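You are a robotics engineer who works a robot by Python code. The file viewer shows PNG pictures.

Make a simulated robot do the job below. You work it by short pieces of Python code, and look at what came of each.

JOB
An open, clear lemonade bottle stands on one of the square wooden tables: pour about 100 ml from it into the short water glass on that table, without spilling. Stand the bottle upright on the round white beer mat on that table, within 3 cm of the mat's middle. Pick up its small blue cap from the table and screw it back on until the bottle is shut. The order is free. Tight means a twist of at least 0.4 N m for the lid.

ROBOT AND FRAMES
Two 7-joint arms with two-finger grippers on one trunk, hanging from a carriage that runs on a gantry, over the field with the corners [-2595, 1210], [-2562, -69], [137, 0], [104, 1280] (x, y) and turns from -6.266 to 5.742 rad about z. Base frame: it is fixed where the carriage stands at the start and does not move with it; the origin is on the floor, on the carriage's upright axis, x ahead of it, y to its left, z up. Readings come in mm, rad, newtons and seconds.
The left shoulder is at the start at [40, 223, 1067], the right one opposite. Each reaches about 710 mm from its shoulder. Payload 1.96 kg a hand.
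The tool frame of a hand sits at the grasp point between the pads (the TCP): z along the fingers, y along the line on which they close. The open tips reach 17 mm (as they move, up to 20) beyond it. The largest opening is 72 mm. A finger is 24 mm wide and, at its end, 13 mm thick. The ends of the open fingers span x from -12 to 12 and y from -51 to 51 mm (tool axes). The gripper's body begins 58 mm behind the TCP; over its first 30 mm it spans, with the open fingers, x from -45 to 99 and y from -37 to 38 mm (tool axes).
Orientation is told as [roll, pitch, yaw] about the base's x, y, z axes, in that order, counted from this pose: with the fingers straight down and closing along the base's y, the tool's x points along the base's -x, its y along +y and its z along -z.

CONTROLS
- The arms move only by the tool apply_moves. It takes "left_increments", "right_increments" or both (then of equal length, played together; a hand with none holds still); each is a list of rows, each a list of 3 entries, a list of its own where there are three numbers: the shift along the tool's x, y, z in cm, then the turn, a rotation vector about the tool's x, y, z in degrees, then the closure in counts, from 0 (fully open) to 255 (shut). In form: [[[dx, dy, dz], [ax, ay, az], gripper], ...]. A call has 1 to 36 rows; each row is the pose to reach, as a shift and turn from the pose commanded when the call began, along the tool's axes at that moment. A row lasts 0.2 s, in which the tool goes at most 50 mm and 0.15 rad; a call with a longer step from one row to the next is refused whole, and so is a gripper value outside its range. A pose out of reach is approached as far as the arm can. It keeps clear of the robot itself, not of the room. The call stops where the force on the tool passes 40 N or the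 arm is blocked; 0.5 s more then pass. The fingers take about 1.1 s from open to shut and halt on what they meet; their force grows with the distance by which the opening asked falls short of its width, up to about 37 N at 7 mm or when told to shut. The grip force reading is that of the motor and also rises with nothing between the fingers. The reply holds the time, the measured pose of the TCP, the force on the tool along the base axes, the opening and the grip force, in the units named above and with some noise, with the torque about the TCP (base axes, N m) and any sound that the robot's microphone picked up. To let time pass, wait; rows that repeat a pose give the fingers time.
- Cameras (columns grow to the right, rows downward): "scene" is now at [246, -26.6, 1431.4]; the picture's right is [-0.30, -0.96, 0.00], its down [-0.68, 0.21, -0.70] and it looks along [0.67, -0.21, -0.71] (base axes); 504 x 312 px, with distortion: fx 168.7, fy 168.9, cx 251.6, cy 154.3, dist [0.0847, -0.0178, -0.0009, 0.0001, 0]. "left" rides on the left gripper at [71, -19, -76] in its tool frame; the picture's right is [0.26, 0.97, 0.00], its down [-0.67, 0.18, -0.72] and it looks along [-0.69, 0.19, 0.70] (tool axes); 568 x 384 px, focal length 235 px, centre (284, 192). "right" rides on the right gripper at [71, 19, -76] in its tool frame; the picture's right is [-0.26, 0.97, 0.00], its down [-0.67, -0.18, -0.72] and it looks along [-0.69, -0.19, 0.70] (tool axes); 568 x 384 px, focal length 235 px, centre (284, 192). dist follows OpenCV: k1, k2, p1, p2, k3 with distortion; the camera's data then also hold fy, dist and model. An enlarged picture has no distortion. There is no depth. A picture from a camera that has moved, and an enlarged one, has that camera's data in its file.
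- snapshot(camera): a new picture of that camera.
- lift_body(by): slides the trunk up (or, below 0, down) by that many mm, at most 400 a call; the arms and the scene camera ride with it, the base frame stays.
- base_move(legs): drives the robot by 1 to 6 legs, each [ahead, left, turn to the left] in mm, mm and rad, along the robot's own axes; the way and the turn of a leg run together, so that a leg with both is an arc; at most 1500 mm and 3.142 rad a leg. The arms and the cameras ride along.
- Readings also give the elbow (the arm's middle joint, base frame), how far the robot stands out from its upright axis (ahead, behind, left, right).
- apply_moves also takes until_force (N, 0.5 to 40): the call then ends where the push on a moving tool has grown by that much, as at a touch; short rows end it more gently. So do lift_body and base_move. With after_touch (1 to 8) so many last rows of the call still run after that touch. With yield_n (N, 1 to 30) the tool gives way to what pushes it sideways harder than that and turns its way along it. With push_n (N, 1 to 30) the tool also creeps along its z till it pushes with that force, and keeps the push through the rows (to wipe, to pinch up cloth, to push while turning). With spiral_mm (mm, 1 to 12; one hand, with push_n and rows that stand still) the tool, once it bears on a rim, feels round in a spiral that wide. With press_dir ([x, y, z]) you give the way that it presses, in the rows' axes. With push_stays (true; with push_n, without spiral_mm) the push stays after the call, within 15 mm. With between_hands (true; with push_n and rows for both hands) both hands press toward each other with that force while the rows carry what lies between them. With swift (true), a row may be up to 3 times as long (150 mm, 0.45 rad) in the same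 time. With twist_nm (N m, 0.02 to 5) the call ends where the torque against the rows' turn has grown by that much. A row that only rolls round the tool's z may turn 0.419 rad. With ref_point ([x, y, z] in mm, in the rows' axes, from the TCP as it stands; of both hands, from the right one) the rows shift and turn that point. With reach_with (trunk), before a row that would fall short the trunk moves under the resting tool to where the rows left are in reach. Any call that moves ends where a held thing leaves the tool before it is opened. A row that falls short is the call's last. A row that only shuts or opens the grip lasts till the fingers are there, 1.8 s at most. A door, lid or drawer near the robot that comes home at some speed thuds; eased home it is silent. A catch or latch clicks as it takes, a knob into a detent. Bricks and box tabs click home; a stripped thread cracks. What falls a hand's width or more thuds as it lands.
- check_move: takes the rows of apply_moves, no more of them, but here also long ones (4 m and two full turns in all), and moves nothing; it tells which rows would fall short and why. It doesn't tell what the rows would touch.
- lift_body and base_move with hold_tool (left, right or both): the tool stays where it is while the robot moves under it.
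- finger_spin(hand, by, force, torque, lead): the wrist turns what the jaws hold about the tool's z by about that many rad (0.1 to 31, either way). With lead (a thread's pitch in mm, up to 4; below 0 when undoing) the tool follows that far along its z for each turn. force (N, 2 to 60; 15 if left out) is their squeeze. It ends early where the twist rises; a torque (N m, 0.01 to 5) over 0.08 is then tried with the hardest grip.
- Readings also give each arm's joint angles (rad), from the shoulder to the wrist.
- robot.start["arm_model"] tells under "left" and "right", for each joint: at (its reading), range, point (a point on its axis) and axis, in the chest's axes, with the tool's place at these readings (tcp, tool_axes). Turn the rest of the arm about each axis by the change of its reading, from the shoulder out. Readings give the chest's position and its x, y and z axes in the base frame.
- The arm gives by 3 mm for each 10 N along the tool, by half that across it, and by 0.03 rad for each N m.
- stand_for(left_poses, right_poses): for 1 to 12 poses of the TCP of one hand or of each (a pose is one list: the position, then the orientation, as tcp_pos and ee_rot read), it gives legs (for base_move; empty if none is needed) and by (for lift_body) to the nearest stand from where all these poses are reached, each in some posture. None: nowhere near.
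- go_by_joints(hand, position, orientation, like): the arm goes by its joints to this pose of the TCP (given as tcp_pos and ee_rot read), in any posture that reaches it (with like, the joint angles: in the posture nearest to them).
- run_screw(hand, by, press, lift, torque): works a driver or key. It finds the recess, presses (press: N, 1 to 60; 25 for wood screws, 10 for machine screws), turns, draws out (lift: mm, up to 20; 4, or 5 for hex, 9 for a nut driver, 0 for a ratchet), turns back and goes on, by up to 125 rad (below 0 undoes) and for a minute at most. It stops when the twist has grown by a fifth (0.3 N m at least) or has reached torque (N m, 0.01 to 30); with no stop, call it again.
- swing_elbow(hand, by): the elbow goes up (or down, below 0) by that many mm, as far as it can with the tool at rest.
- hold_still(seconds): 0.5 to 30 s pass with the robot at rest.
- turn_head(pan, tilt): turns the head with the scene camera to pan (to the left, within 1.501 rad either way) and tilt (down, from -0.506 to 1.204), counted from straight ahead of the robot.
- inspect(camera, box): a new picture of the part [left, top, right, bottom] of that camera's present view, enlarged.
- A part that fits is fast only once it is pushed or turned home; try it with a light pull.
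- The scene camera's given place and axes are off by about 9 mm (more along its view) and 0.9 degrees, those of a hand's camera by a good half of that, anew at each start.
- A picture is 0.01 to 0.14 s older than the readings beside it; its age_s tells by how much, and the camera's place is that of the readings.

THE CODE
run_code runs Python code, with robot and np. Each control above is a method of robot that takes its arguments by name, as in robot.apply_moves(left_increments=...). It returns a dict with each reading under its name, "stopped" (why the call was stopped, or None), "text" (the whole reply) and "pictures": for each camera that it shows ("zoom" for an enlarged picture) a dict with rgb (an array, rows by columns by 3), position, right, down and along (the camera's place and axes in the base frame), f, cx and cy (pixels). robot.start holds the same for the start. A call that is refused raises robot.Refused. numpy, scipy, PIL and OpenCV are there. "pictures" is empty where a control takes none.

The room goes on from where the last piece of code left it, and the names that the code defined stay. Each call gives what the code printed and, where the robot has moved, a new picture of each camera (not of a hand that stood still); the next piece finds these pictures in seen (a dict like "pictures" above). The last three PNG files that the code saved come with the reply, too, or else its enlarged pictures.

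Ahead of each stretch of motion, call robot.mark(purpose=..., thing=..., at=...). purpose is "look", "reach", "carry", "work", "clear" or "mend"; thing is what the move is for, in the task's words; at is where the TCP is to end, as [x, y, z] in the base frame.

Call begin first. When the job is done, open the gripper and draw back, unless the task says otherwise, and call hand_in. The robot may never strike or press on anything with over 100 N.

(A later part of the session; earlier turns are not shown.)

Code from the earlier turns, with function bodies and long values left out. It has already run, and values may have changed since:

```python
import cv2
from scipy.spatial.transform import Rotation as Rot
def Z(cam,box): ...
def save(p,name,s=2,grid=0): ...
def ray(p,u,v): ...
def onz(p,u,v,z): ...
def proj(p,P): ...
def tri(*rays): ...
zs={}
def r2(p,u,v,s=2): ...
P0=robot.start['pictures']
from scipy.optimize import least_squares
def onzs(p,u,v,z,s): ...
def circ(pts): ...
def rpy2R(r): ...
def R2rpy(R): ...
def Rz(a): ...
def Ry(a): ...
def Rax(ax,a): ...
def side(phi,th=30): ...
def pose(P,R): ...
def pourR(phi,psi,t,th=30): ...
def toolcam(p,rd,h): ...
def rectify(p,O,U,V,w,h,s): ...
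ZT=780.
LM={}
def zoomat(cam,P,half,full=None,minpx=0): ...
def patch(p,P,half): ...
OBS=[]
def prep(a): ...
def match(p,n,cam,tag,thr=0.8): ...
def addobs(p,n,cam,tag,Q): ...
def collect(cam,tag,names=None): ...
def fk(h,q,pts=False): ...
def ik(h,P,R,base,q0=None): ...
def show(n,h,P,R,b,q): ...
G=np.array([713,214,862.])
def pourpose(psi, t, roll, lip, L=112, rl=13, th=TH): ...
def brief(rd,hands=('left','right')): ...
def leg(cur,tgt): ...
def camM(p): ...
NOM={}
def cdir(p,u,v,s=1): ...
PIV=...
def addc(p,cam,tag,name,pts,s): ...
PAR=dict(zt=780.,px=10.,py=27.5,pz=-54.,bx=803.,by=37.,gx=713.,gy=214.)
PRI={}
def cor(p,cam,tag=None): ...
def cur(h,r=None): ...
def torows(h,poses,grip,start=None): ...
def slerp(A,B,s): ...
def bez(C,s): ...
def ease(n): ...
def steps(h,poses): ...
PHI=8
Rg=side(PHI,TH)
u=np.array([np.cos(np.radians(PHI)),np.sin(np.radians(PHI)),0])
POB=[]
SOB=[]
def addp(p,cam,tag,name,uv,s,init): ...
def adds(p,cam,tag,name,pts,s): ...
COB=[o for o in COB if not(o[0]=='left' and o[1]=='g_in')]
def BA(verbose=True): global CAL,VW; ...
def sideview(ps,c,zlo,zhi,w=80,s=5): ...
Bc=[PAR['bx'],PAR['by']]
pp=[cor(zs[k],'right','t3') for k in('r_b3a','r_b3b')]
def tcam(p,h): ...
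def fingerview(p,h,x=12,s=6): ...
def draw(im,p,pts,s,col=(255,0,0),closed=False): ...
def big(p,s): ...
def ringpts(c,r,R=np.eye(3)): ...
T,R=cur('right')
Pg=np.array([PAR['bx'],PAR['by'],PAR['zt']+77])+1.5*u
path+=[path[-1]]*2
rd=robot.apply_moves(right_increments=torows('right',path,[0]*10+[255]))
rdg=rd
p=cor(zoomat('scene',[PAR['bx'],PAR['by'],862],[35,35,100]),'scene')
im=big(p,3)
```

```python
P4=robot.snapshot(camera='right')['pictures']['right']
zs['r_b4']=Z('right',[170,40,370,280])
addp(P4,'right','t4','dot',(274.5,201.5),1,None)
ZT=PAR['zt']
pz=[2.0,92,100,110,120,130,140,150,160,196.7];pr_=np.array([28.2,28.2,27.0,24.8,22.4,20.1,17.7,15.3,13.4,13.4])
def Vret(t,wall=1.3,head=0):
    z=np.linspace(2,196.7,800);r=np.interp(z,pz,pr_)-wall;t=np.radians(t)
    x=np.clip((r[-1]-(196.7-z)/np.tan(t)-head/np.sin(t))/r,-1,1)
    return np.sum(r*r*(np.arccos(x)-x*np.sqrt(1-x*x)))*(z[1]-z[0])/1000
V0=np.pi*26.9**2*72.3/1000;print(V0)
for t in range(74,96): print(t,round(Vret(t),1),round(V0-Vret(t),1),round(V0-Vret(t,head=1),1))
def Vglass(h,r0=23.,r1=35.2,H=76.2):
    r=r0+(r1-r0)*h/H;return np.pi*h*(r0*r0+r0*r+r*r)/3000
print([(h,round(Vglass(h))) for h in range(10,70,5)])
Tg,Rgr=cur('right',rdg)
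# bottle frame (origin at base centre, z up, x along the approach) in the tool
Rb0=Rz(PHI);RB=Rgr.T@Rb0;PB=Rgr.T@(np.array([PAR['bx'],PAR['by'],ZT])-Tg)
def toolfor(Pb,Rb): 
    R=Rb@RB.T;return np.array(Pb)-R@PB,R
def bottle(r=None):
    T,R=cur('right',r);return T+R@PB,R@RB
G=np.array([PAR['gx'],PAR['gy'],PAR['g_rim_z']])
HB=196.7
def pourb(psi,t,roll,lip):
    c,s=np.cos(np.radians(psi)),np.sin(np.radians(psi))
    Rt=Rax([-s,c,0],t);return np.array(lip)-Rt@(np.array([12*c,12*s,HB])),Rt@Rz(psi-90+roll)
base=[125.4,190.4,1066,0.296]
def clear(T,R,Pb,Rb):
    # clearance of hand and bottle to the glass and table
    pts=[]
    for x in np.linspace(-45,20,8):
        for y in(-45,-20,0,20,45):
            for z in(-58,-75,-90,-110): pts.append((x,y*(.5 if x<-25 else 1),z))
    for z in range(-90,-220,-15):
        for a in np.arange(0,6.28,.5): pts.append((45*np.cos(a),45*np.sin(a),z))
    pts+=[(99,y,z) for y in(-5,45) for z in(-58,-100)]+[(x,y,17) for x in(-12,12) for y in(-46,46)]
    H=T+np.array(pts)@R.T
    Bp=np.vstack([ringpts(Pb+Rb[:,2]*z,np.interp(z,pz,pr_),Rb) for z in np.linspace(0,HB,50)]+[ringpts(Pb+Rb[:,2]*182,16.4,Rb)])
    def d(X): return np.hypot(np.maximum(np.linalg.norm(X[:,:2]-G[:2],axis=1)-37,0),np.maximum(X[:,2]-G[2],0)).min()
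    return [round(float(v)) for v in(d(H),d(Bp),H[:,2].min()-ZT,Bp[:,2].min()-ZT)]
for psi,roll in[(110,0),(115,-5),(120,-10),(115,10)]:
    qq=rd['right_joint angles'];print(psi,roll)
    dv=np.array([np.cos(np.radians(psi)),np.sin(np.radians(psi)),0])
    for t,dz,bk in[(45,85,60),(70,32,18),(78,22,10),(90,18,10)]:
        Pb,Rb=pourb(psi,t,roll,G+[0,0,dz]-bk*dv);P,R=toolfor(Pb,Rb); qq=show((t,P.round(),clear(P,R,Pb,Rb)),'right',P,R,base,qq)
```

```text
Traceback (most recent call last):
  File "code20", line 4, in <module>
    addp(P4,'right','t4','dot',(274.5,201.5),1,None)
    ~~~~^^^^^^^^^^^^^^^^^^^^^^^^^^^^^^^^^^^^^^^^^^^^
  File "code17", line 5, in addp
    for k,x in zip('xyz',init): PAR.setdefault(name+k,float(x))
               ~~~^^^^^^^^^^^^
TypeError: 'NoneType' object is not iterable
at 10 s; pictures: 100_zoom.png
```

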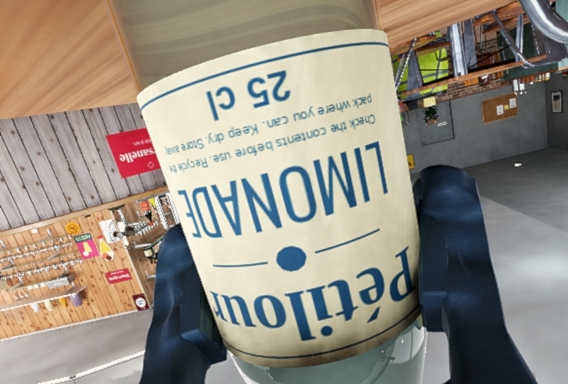

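```python
POB=[o for o in POB if o[2]!='t4']
print(proj(cor(zs['r_b4'],'right'),[PAR['dotx'],PAR['doty'],PAR['dotz']]),'seen 291,258')
ZT=PAR['zt']
pz=[2.0,92,100,110,120,130,140,150,160,196.7];pr_=np.array([28.2,28.2,27.0,24.8,22.4,20.1,17.7,15.3,13.4,13.4])
def Vret(t,wall=1.3,head=0):
    z=np.linspace(2,196.7,800);r=np.interp(z,pz,pr_)-wall;t=np.radians(t)
    x=np.clip((r[-1]-(196.7-z)/np.tan(t)-head/np.sin(t))/r,-1,1)
    return np.sum(r*r*(np.arccos(x)-x*np.sqrt(1-x*x)))*(z[1]-z[0])/1000
V0=np.pi*26.9**2*72.3/1000;print(V0)
for t in range(74,96): print(t,round(Vret(t),1),round(V0-Vret(t),1),round(V0-Vret(t,head=1),1))
def Vglass(h,r0=23.,r1=35.2,H=76.2):
    r=r0+(r1-r0)*h/H;return np.pi*h*(r0*r0+r0*r+r*r)/3000
print([(h,round(Vglass(h))) for h in range(10,70,5)])
Tg,Rgr=cur('right',rdg)
Rb0=Rz(PHI);RB=Rgr.T@Rb0;PB=Rgr.T@(np.array([PAR['bx'],PAR['by'],ZT])-Tg)
def toolfor(Pb,Rb): 
    R=Rb@RB.T;return np.array(Pb)-R@PB,R
def bottle(r=None):
    T,R=cur('right',r);return T+R@PB,R@RB
G=np.array([PAR['gx'],PAR['gy'],PAR['g_rim_z']])
HB=196.7
def pourb(psi,t,roll,lip):
    c,s=np.cos(np.radians(psi)),np.sin(np.radians(psi))
    Rt=Rax([-s,c,0],t);return np.array(lip)-Rt@(np.array([12*c,12*s,HB])),Rt@Rz(psi-90+roll)
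base=[125.4,190.4,1066,0.296]
def clear(T,R,Pb,Rb):
    pts=[]
    for x in np.linspace(-45,20,8):
        for y in(-45,-20,0,20,45):
            for z in(-58,-75,-90,-110): pts.append((x,y*(.5 if x<-25 else 1),z))
    for z in range(-90,-220,-15):
        for a in np.arange(0,6.28,.5): pts.append((45*np.cos(a),45*np.sin(a),z))
    pts+=[(99,y,z) for y in(-5,45) for z in(-58,-100)]+[(x,y,17) for x in(-12,12) for y in(-46,46)]
    H=T+np.array(pts)@R.T
    Bp=np.vstack([ringpts(Pb+Rb[:,2]*z,np.interp(z,pz,pr_),Rb) for z in np.linspace(0,HB,50)]+[ringpts(Pb+Rb[:,2]*182,16.4,Rb)])
    def d(X): return np.hypot(np.maximum(np.linalg.norm(X[:,:2]-G[:2],axis=1)-37,0),np.maximum(X[:,2]-G[2],0)).min()
    return [round(float(v)) for v in(d(H),d(Bp),H[:,2].min()-ZT,Bp[:,2].min()-ZT)]
for psi,roll in[(110,0),(115,-5),(120,-10),(115,10)]:
    qq=rd['right_joint angles'];print(psi,roll)
    dv=np.array([np.cos(np.radians(psi)),np.sin(np.radians(psi)),0])
    for t,dz,bk in[(45,85,60),(70,32,18),(78,22,10),(90,18,10)]:
        Pb,Rb=pourb(psi,t,roll,G+[0,0,dz]-bk*dv);P,R=toolfor(Pb,Rb); qq=show((t,P.round(),clear(P,R,Pb,Rb)),'right',P,R,base,qq)
```

```text
[301.092 258.344] seen 291,258
164.35871228263514
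74 272.1 -107.8 -111.8
75 266.2 -101.8 -106.2
76 259.1 -94.8 -99.7
77 250.8 -86.5 -91.9
78 240.9 -76.5 -82.6
79 228.9 -64.5 -71.3
80 215.2 -50.9 -58.1
81 200.5 -36.2 -43.7
82 185.1 -20.8 -28.5
83 169.3 -4.9 -12.8
84 153.1 11.2 3.3
85 136.9 27.4 19.6
86 120.7 43.6 35.9
87 104.7 59.7 52.0
88 89.0 75.3 67.9
89 73.8 90.5 83.4
90 59.3 105.1 98.3
91 45.6 118.7 112.5
92 33.0 131.3 125.7
93 21.8 142.6 137.7
94 12.3 152.0 148.0
95 5.8 158.6 155.9
[(10, 18), (15, 28), (20, 38), (25, 49), (30, 61), (35, 73), (40, 87), (45, 101), (50, 115), (55, 131), (60, 147), (65, 164)]
110 0
(45, array([780.,  75., 857.]), [63, 72, 18, 19]) [ 1.97  0.11  0.1   1.5   0.38  0.76 -0.63] 0.0 elb [ 475.   38. 1141.] w [616.  77. 913.]
(70, array([773.,  93., 850.]), [33, 22, 23, 34]) [ 1.79 -0.04  0.16  1.35  0.81  0.85 -0.67] 0.0 elb [ 473.   80. 1097.] w [603. 111. 876.]
(78, array([772.,  97., 856.]), [29, 15, 36, 50]) [ 1.76 -0.08  0.16  1.31  0.92  0.87 -0.7 ] 0.0 elb [ 469.   90. 1087.] w [601. 119. 872.]
(90, array([772.,  97., 877.]), [32, 14, 68, 86]) [ 1.74 -0.13  0.12  1.29  1.04  0.89 -0.76] 0.0 elb [ 465.  100. 1083.] w [600. 120. 876.]
115 -5
(45, array([792.,  80., 857.]), [59, 72, 12, 19]) [ 1.92  0.11  0.09  1.43  0.33  0.8  -0.65] 0.0 elb [ 478.   38. 1129.] w [625.  77. 903.]
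(70, array([784.,  97., 850.]), [31, 22, 16, 34]) [ 1.75 -0.    0.16  1.29  0.71  0.96 -0.75] 0.0 elb [ 477.   70. 1085.] w [612. 105. 864.]
(78, array([782., 102., 856.]), [27, 15, 28, 50]) [ 1.72 -0.03  0.17  1.25  0.82  1.   -0.78] 0.0 elb [ 475.   78. 1077.] w [609. 111. 859.]
(90, array([782., 102., 878.]), [31, 14, 52, 86]) [ 1.71 -0.07  0.14  1.23  0.94  1.05 -0.84] 0.0 elb [ 472.   85. 1074.] w [610. 110. 863.]
120 -10
(45, array([804.,  87., 857.]), [55, 72, 7, 19]) [ 1.87  0.11  0.07  1.35  0.27  0.83 -0.66] 0.0 elb [ 481.   39. 1116.] w [635.  77. 894.]
(70, array([795., 103., 850.]), [29, 22, 8, 34]) [ 1.7   0.02  0.14  1.22  0.59  1.04 -0.8 ] 0.0 elb [ 479.   65. 1073.] w [622. 101. 851.]
(78, array([792., 107., 857.]), [26, 15, 18, 50]) [ 1.67 -0.01  0.15  1.19  0.68  1.1  -0.85] 0.0 elb [ 478.   71. 1065.] w [619. 104. 846.]
(90, array([792., 107., 878.]), [30, 14, 36, 86]) [ 1.67 -0.03  0.11  1.17  0.77  1.17 -0.92] 0.0 elb [ 476.   76. 1063.] w [622. 101. 850.]
115 10
(45, array([792.,  81., 857.]), [72, 72, 30, 19]) [ 2.01  0.11 -0.1   1.45 -0.05  0.58 -0.89] 0.0 elb [ 473.   31. 1150.] w [638.  52. 931.]
(70, array([784.,  97., 850.]), [37, 22, 36, 34]) [ 1.91 -0.06 -0.02  1.43  0.4   0.73 -0.92] 0.0 elb [ 468.   78. 1125.] w [619.  94. 901.]
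(78, array([782., 102., 856.]), [32, 15, 43, 50]) [ 1.88 -0.11 -0.01  1.41  0.54  0.75 -0.93] 0.0 elb [ 465.   90. 1119.] w [614. 104. 898.]
(90, array([782., 101., 877.]), [35, 14, 65, 86]) [ 1.87 -0.16 -0.02  1.41  0.7   0.77 -0.97] 0.0 elb [ 459.  103. 1116.] w [611. 110. 903.]
at 10 s; pictures: none, as the robot has not moved
```

```python
PSI,ROLL=115,8
dv=np.array([np.cos(np.radians(PSI)),np.sin(np.radians(PSI)),0])
def lipfor(t): return G+[0,0,np.interp(t,[65,72,80,85,90],[50,36,23,19,17])]-np.interp(t,[65,78],[15,10])*dv
def pourtool(t): return toolfor(*pourb(PSI,t,ROLL,lipfor(t)))
T,R=cur('right');P65,R65=pourtool(65)
N=28;path=[]
for i in range(1,N+1):
    s=ease(N)[i-1];a=np.clip((i-4)/(N-4),0,1);a=.5-.5*np.cos(np.pi*a)
    Rb=Rax([-dv[1],dv[0],0],65*a)@Rz(PHI+(PSI-90+ROLL-PHI)*a)
    s=1-(1-i/N)**1.6 if i>1 else .025
    path.append((bez([T,T+[0,0,50],P65+[0,-15,22],P65],s),Rb@RB.T))
print(steps('right',path))
for P,Q in path[::3]: print(P.round(),clear(P,Q,P+Q@PB,Q@RB))
rows=torows('right',path+[path[-1]]*3,255)
ck=robot.check_move(right_increments=torows('right',path+[pourtool(t) for t in(72,80,86,92)],255));print(ck['text'])
assert 'every row is in reach' in ck['text']
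robot.mark(purpose='carry',thing='lemonade bottle',at=[float(x) for x in P65])
rd=robot.apply_moves(right_increments=rows);brief(rd,['right'])
def status():
    Pb,Rb=bottle();t=np.degrees(np.arccos(Rb[2,2]));m=Pb+Rb[:,2]*HB
    dn=np.array([0,0,-1.])+Rb[:,2]*Rb[2,2];dn/=np.linalg.norm(dn)
    print('tilt',round(t,2),'lip-G',m+12*dn-G);return t
def overlay(cam,c,half,s,name,levels=()):
    p=cor(zoomat(cam,c,half),cam);im=big(p,s);Pb,Rb=bottle()
    draw(im,p,ringpts(G,36.7),s,(0,255,0))
    draw(im,p,ringpts(Pb+Rb[:,2]*HB,13.5,Rb),s);draw(im,p,ringpts(Pb+Rb[:,2]*181.8,16.3,Rb),s)
    save(im,name,1);return p
status()
overlay('scene',G-35*dv,[55,70,60],2.5,'a.png');overlay('left',G-20*dv,[45,55,70],2,'b.png')
save(Z('right',[170,40,370,280]),'c.png',1)
```

```text
(np.float64(11.1), 0.079)
[819.  34. 844.] [113, 141, 20, 4]
[815.  41. 865.] [109, 133, 41, 25]
[808.  51. 874.] [100, 121, 46, 32]
[800.  63. 876.] [89, 109, 42, 32]
[793.  75. 875.] [78, 95, 34, 29]
[788.  85. 872.] [64, 80, 29, 28]
[784.  93. 867.] [54, 65, 29, 30]
[782.  98. 863.] [50, 50, 34, 33]
[782. 101. 860.] [41, 38, 39, 36]
[781. 103. 858.] [37, 33, 40, 37]
every row is in reach
t 16.7 stopped None chest [125.6, 190.3, 1065.8] [127.3, 191.9, 0.297]
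right [781.5, 100.3, 858.6] [-1.238, -0.325, 1.502] F [0.1, -1.0, -2.6] T [0.04, 0.06, -0.01] w 58.6 36.4 q [1.951, -0.04, -0.002, 1.47, 0.363, 0.723, -0.874] elb [469.0, 70.0, 1136.9]
>> left_mean force: [-0.08, 0.17, 0.19]
>> right_mean force: [-0.46, 0.04, -3.1]
>> right joints allow a turn about the tool's z of: [6.283, -2.618]
tilt 64.55 lip-G [  6.531 -16.341  51.78 ]
at 17 s; pictures: scene, right, a.png, b.png, c.png
```

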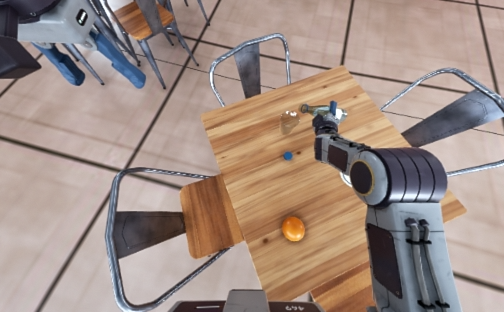

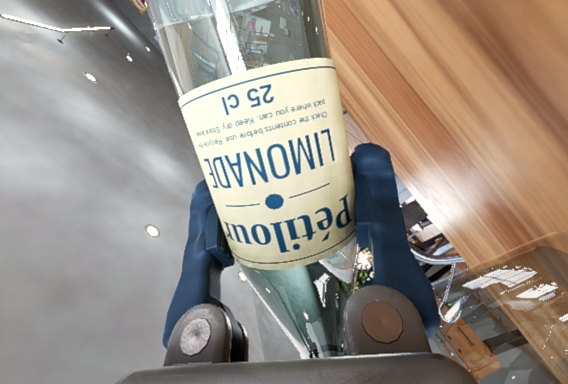

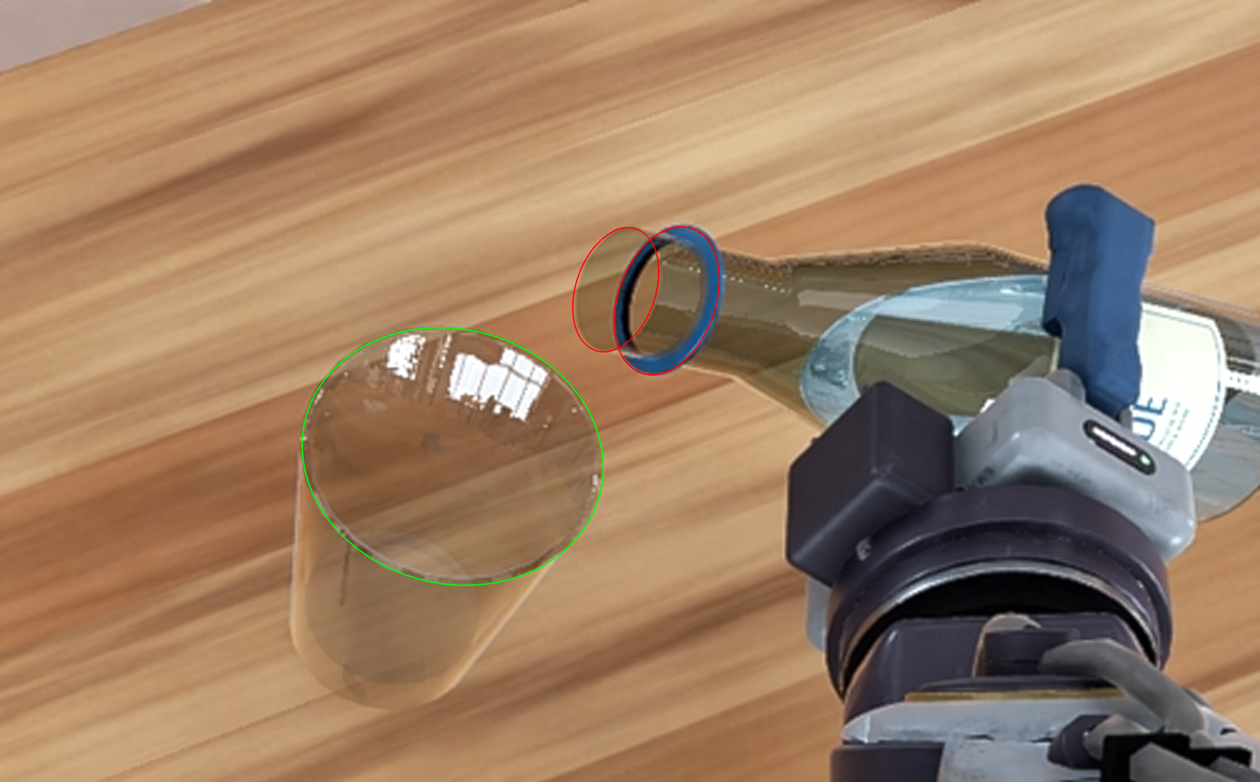

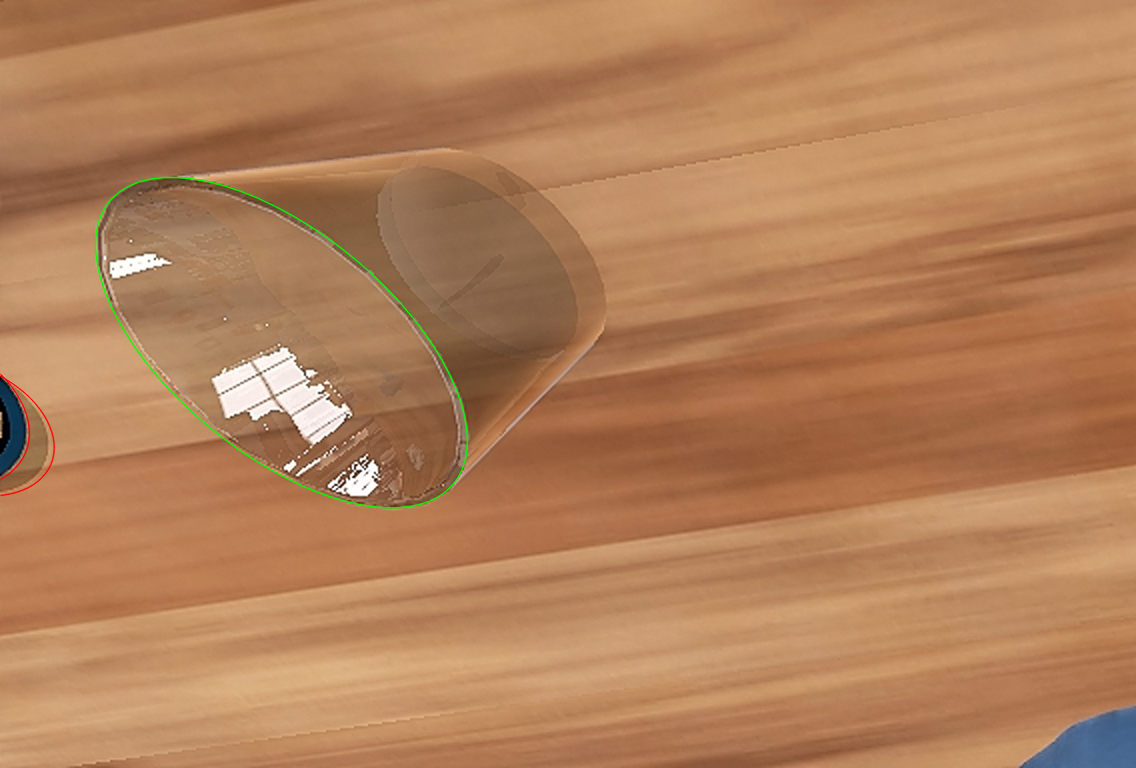

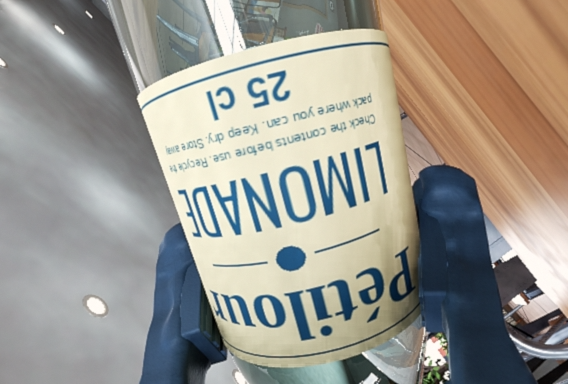

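```python
robot.mark(purpose='work',thing='lemonade bottle, pour into the water glass',at=[float(x) for x in pourtool(90)[0]])
rd=robot.hold_still(seconds=1.5);W0=rd.get('right_mean force',rd['right_ft_force']);print(W0)
ts=np.interp(np.arange(1,23),[0,2,8,13,22],[64.6,66.5,76,80.5,84])
path=[pourtool(t) for t in ts]
rd=robot.apply_moves(right_increments=torows('right',path+[path[-1]]*3,255));brief(rd,['right']);status()
pS=overlay('scene',G-25*dv-[0,0,15],[50,60,50],2.5,'a.png');pL=overlay('left',G-[0,0,20],[40,40,60],2,'b.png')
save(Z('right',[400,220,568,384]),'c.png',2)
```

```text
[0.03, -0.09, -3.25]
t 23.3 stopped None chest [125.4, 190.5, 1068.0] [127.3, 191.9, 0.297]
right [781.4, 102.2, 866.1] [-1.406, -0.029, 1.536] F [0.0, -0.1, -4.0] T [0.0, 0.02, -0.01] w 58.4 35.9 q [1.855, -0.12, 0.016, 1.395, 0.658, 0.806, -0.935] elb [465.1, 91.1, 1112.9]
>> left_mean force: [0.02, -0.14, -0.25]
>> right_mean force: [-0.05, -0.19, -2.82]
>> right joints allow a turn about the tool's z of: [6.283, -2.443]
tilt 83.95 lip-G [ 2.705 -8.178 19.579]
at 24 s; pictures: scene, right, a.png, b.png, c.png
```

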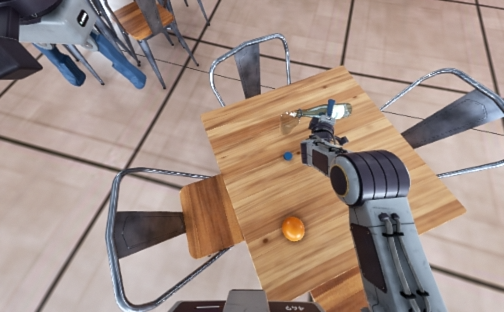

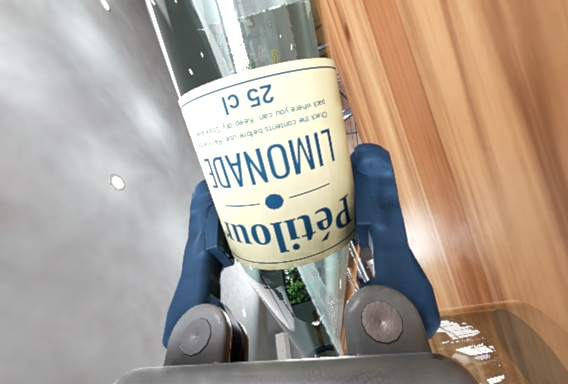

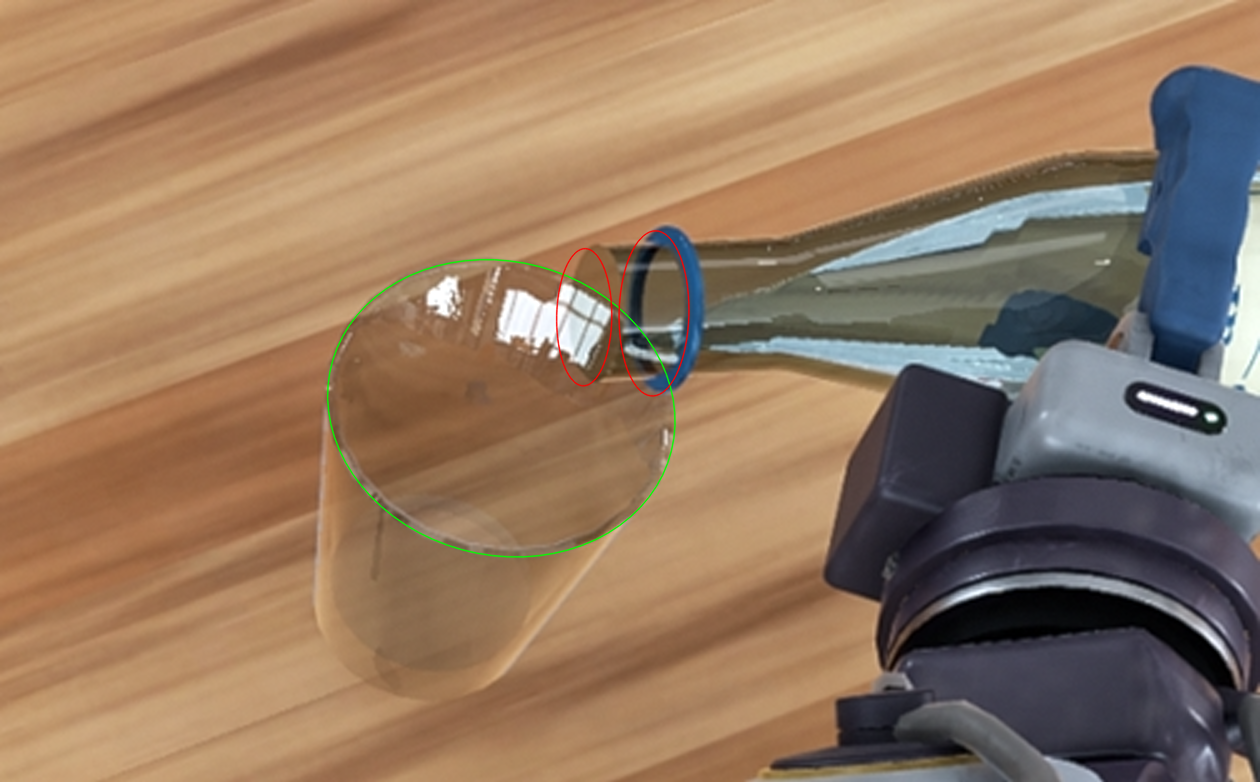

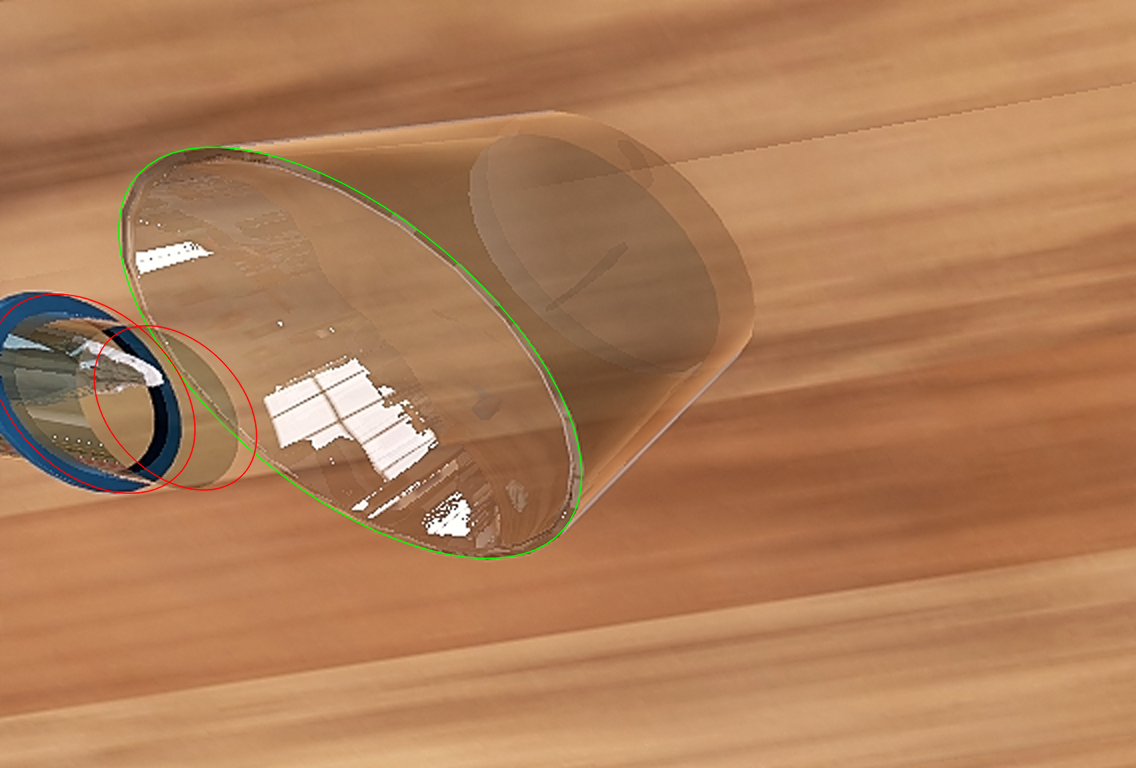

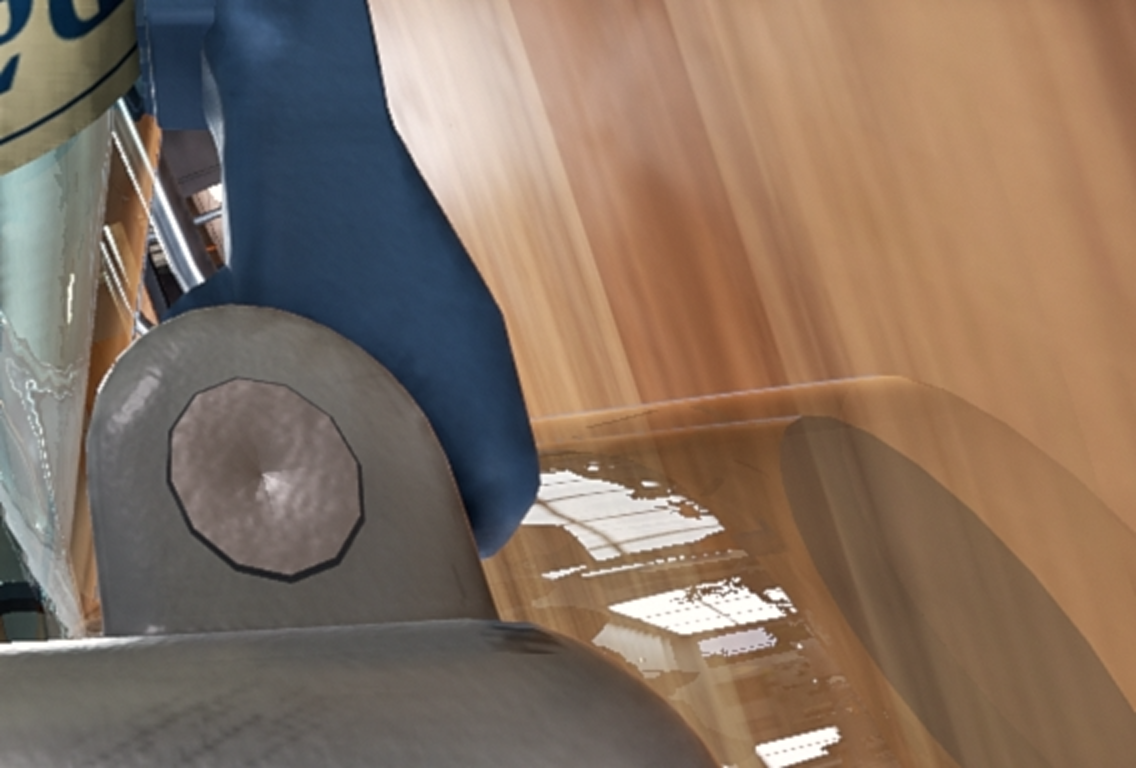

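```python
tc=84.
def tiltto(t,n,hold):
    global tc,rd
    path=[pourtool(x) for x in np.linspace(tc,t,n+1)[1:]]
    rd=robot.apply_moves(right_increments=torows('right',path+[path[-1]]*hold,255,start=pourtool(tc)));tc=t
    brief(rd,['right']);status()
def lvl(cam,half,s,name,vols=(25,50,75,100,125),c=None,tag=None):
    p=cor(zoomat(cam,G-[0,0,35] if c is None else c,half),cam);im=big(p,s);im2=im.copy()
    draw(im2,p,ringpts(G,36.7),s,(0,255,0))
    hh=np.linspace(0,76,200)
    for v in vols:
        h=np.interp(v,Vglass(hh),hh);draw(im2,p,ringpts([G[0],G[1],PAR['g_in_z']+h],23+12.2*h/76.2),s,(255,0,0) if v==100 else (0,0,255))
    save(cv2.addWeighted(im,.5,im2,.5,0),name,1);return p
tiltto(87.5,14,8)
pS=lvl('scene',[42,42,55],2.5,'a.png');pL=lvl('left',[36,36,45],2,'b.png')
save(Z('right',[400,220,568,384]),'c.png',2)
```

```text
t 28.1 stopped None chest [125.5, 190.5, 1068.0] [127.3, 191.9, 0.297]
right [782.3, 101.0, 871.7] [-1.438, 0.028, 1.533] F [0.2, 0.1, -4.0] T [0.02, 0.01, 0.02] w 58.4 35.8 q [1.848, -0.136, 0.009, 1.386, 0.703, 0.815, -0.948] elb [460.8, 95.2, 1114.6]
>> left_mean force: [0.18, 0.04, 0.05]
>> right_mean force: [0.1, 0.14, -3.17]
>> right joints allow a turn about the tool's z of: [6.283, -2.443]
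tilt 87.7 lip-G [ 3.981 -9.379 17.358]
at 32 s; pictures: scene, right, a.png, b.png, c.png
```

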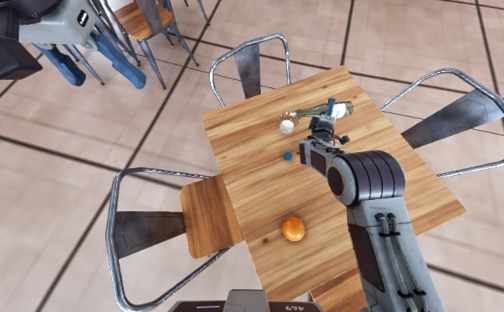

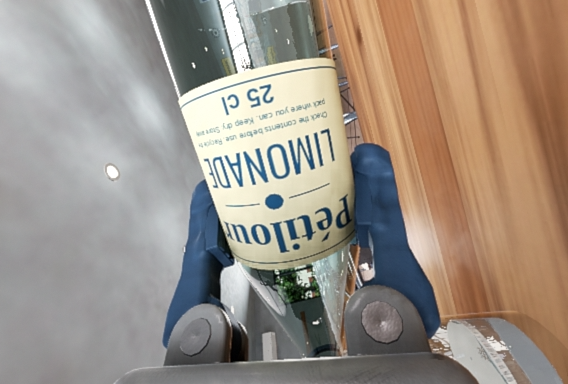

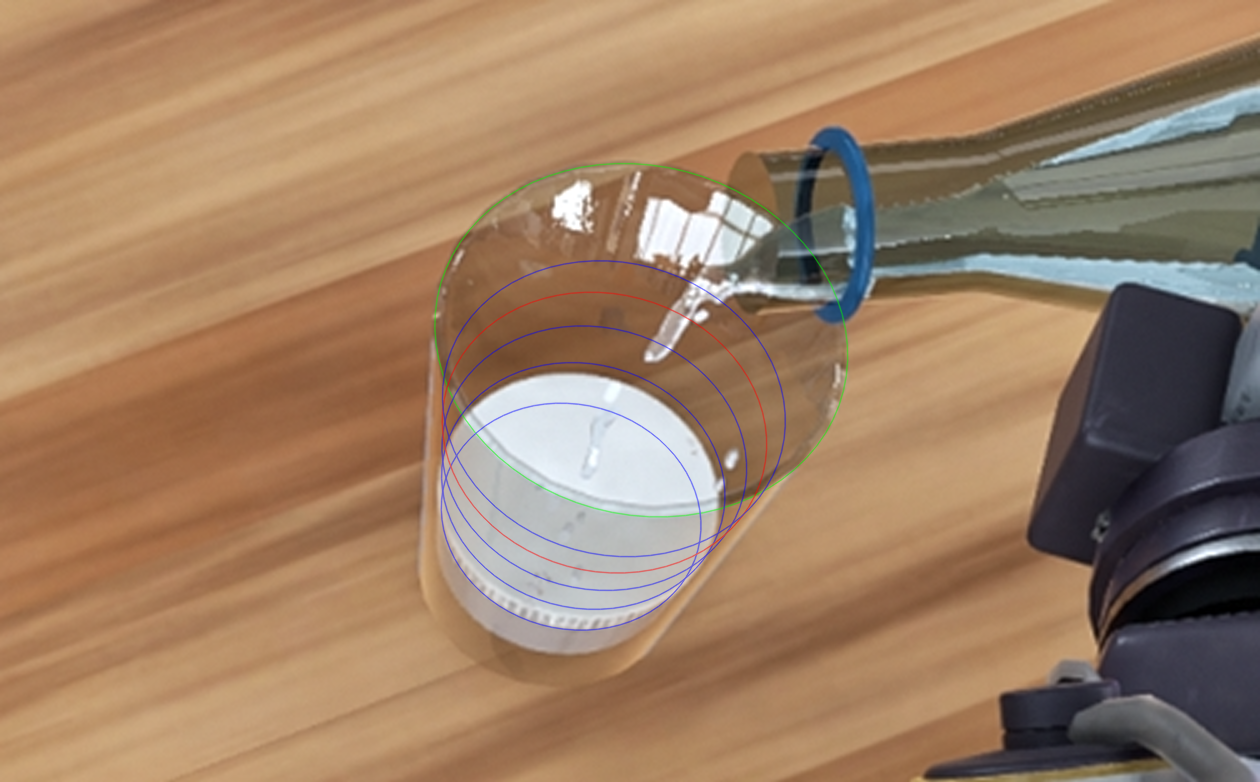

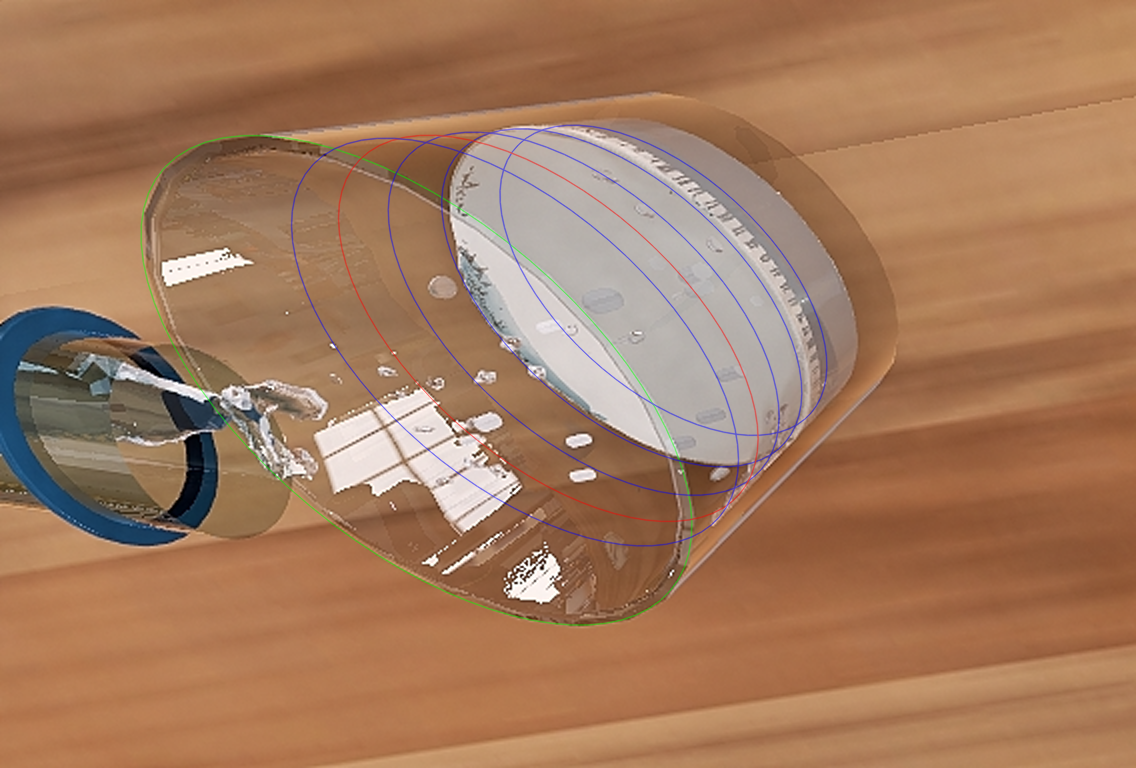

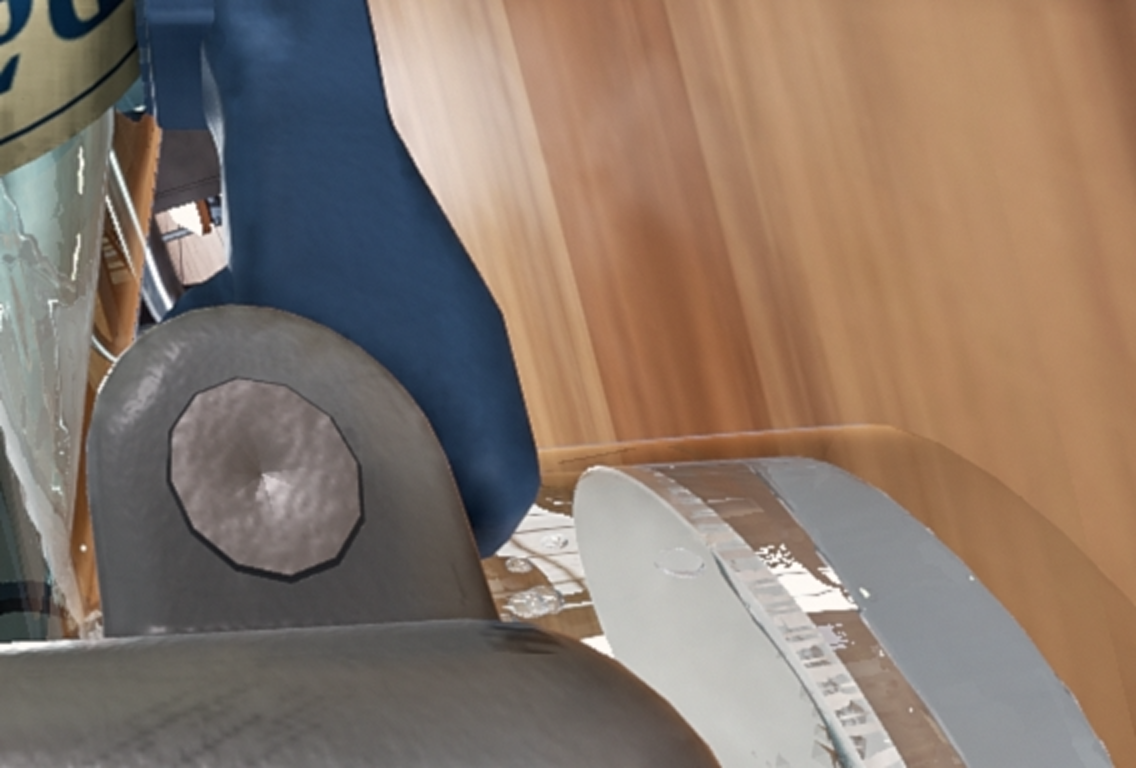

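```python
tiltto(90.2,11,8)
pS=lvl('scene',[42,42,55],2.5,'a.png');pL=lvl('left',[36,36,45],2,'b.png')
pR=cor(Z('right',[420,290,568,384]),'right')
save(pR,'c.png',2)
```

```text
t 38.7 stopped None chest [125.5, 190.5, 1068.0] [127.3, 191.9, 0.297]
right [781.2, 102.6, 877.0] [-1.455, 0.066, 1.528] F [0.0, -0.6, -2.5] T [-0.02, -0.02, -0.01] w 58.4 35.8 q [1.85, -0.148, 0.009, 1.386, 0.74, 0.813, -0.955] elb [460.8, 102.3, 1110.3]
>> left_mean force: [-0.15, 0.11, -0.02]
>> right_mean force: [0.0, 0.04, -2.84]
>> right joints allow a turn about the tool's z of: [6.283, -2.269]
tilt 90.08 lip-G [ 3.496 -7.894 17.701]
at 42 s; pictures: scene, right, a.png, b.png, c.png
```

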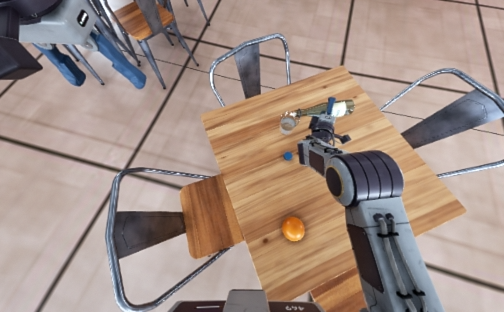

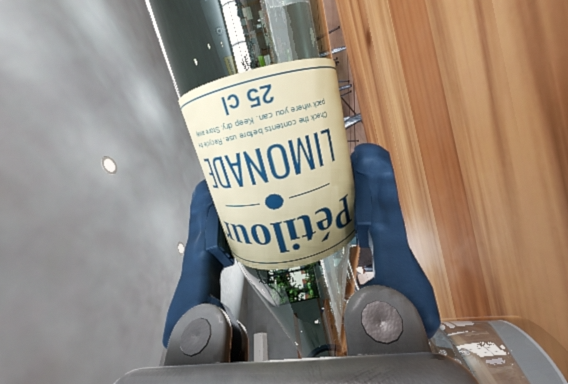

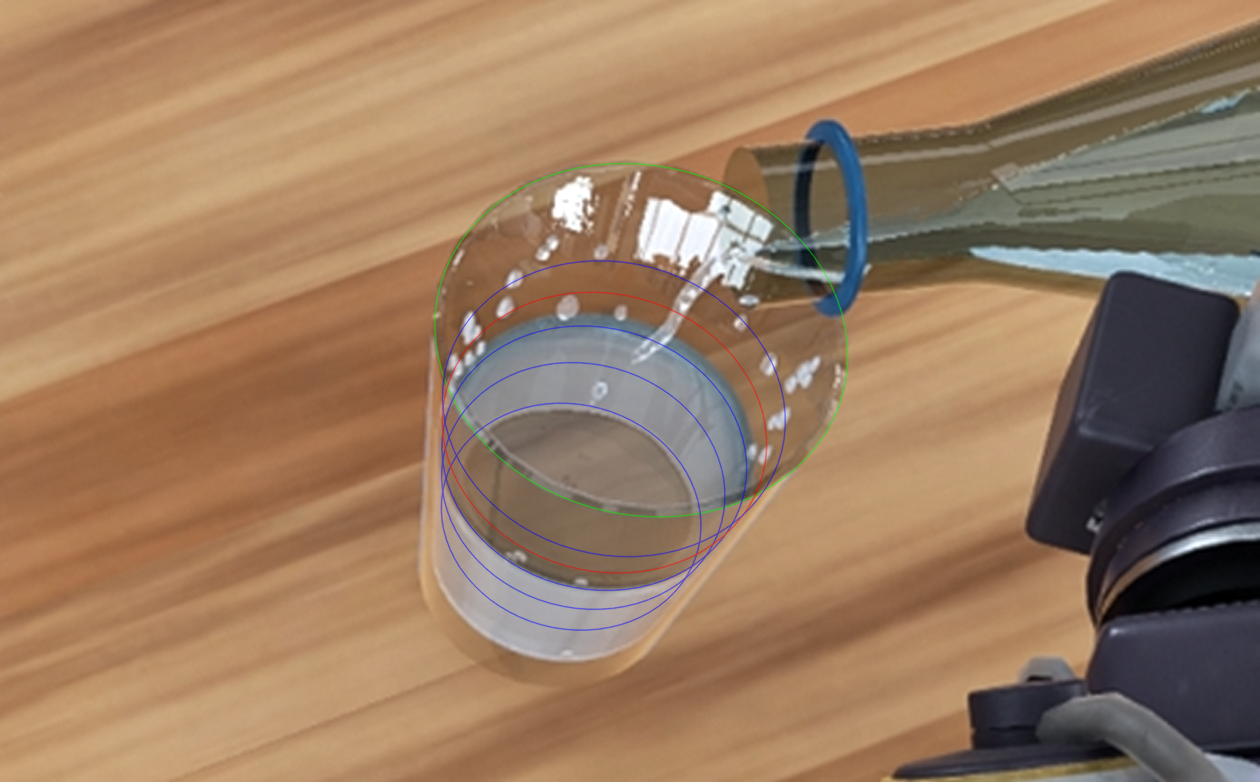

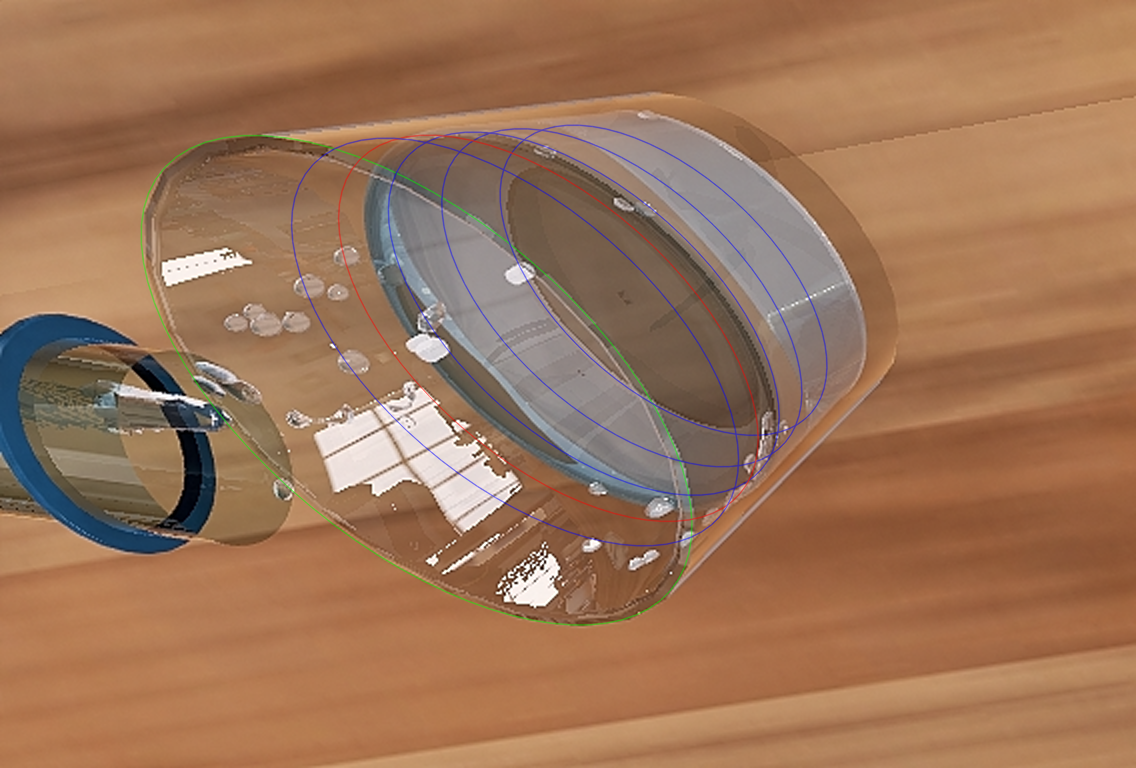

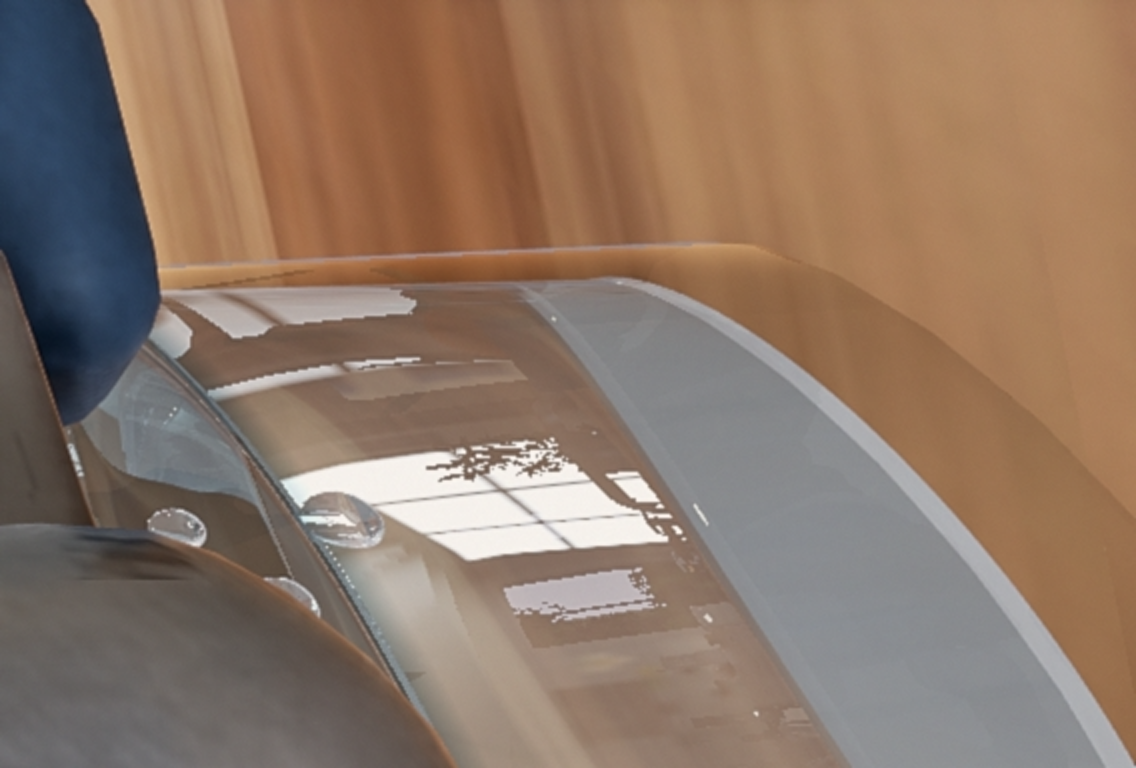

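```python
pS=cor(zoomat('scene',G-[0,0,45],[30,30,40]),'scene');pL=cor(zoomat('left',G-[0,0,45],[30,30,40]),'left')
save(pS,'a.png',3);save(pL,'b.png',2.5)
```

```text
at 47 s; pictures: a.png, b.png
```

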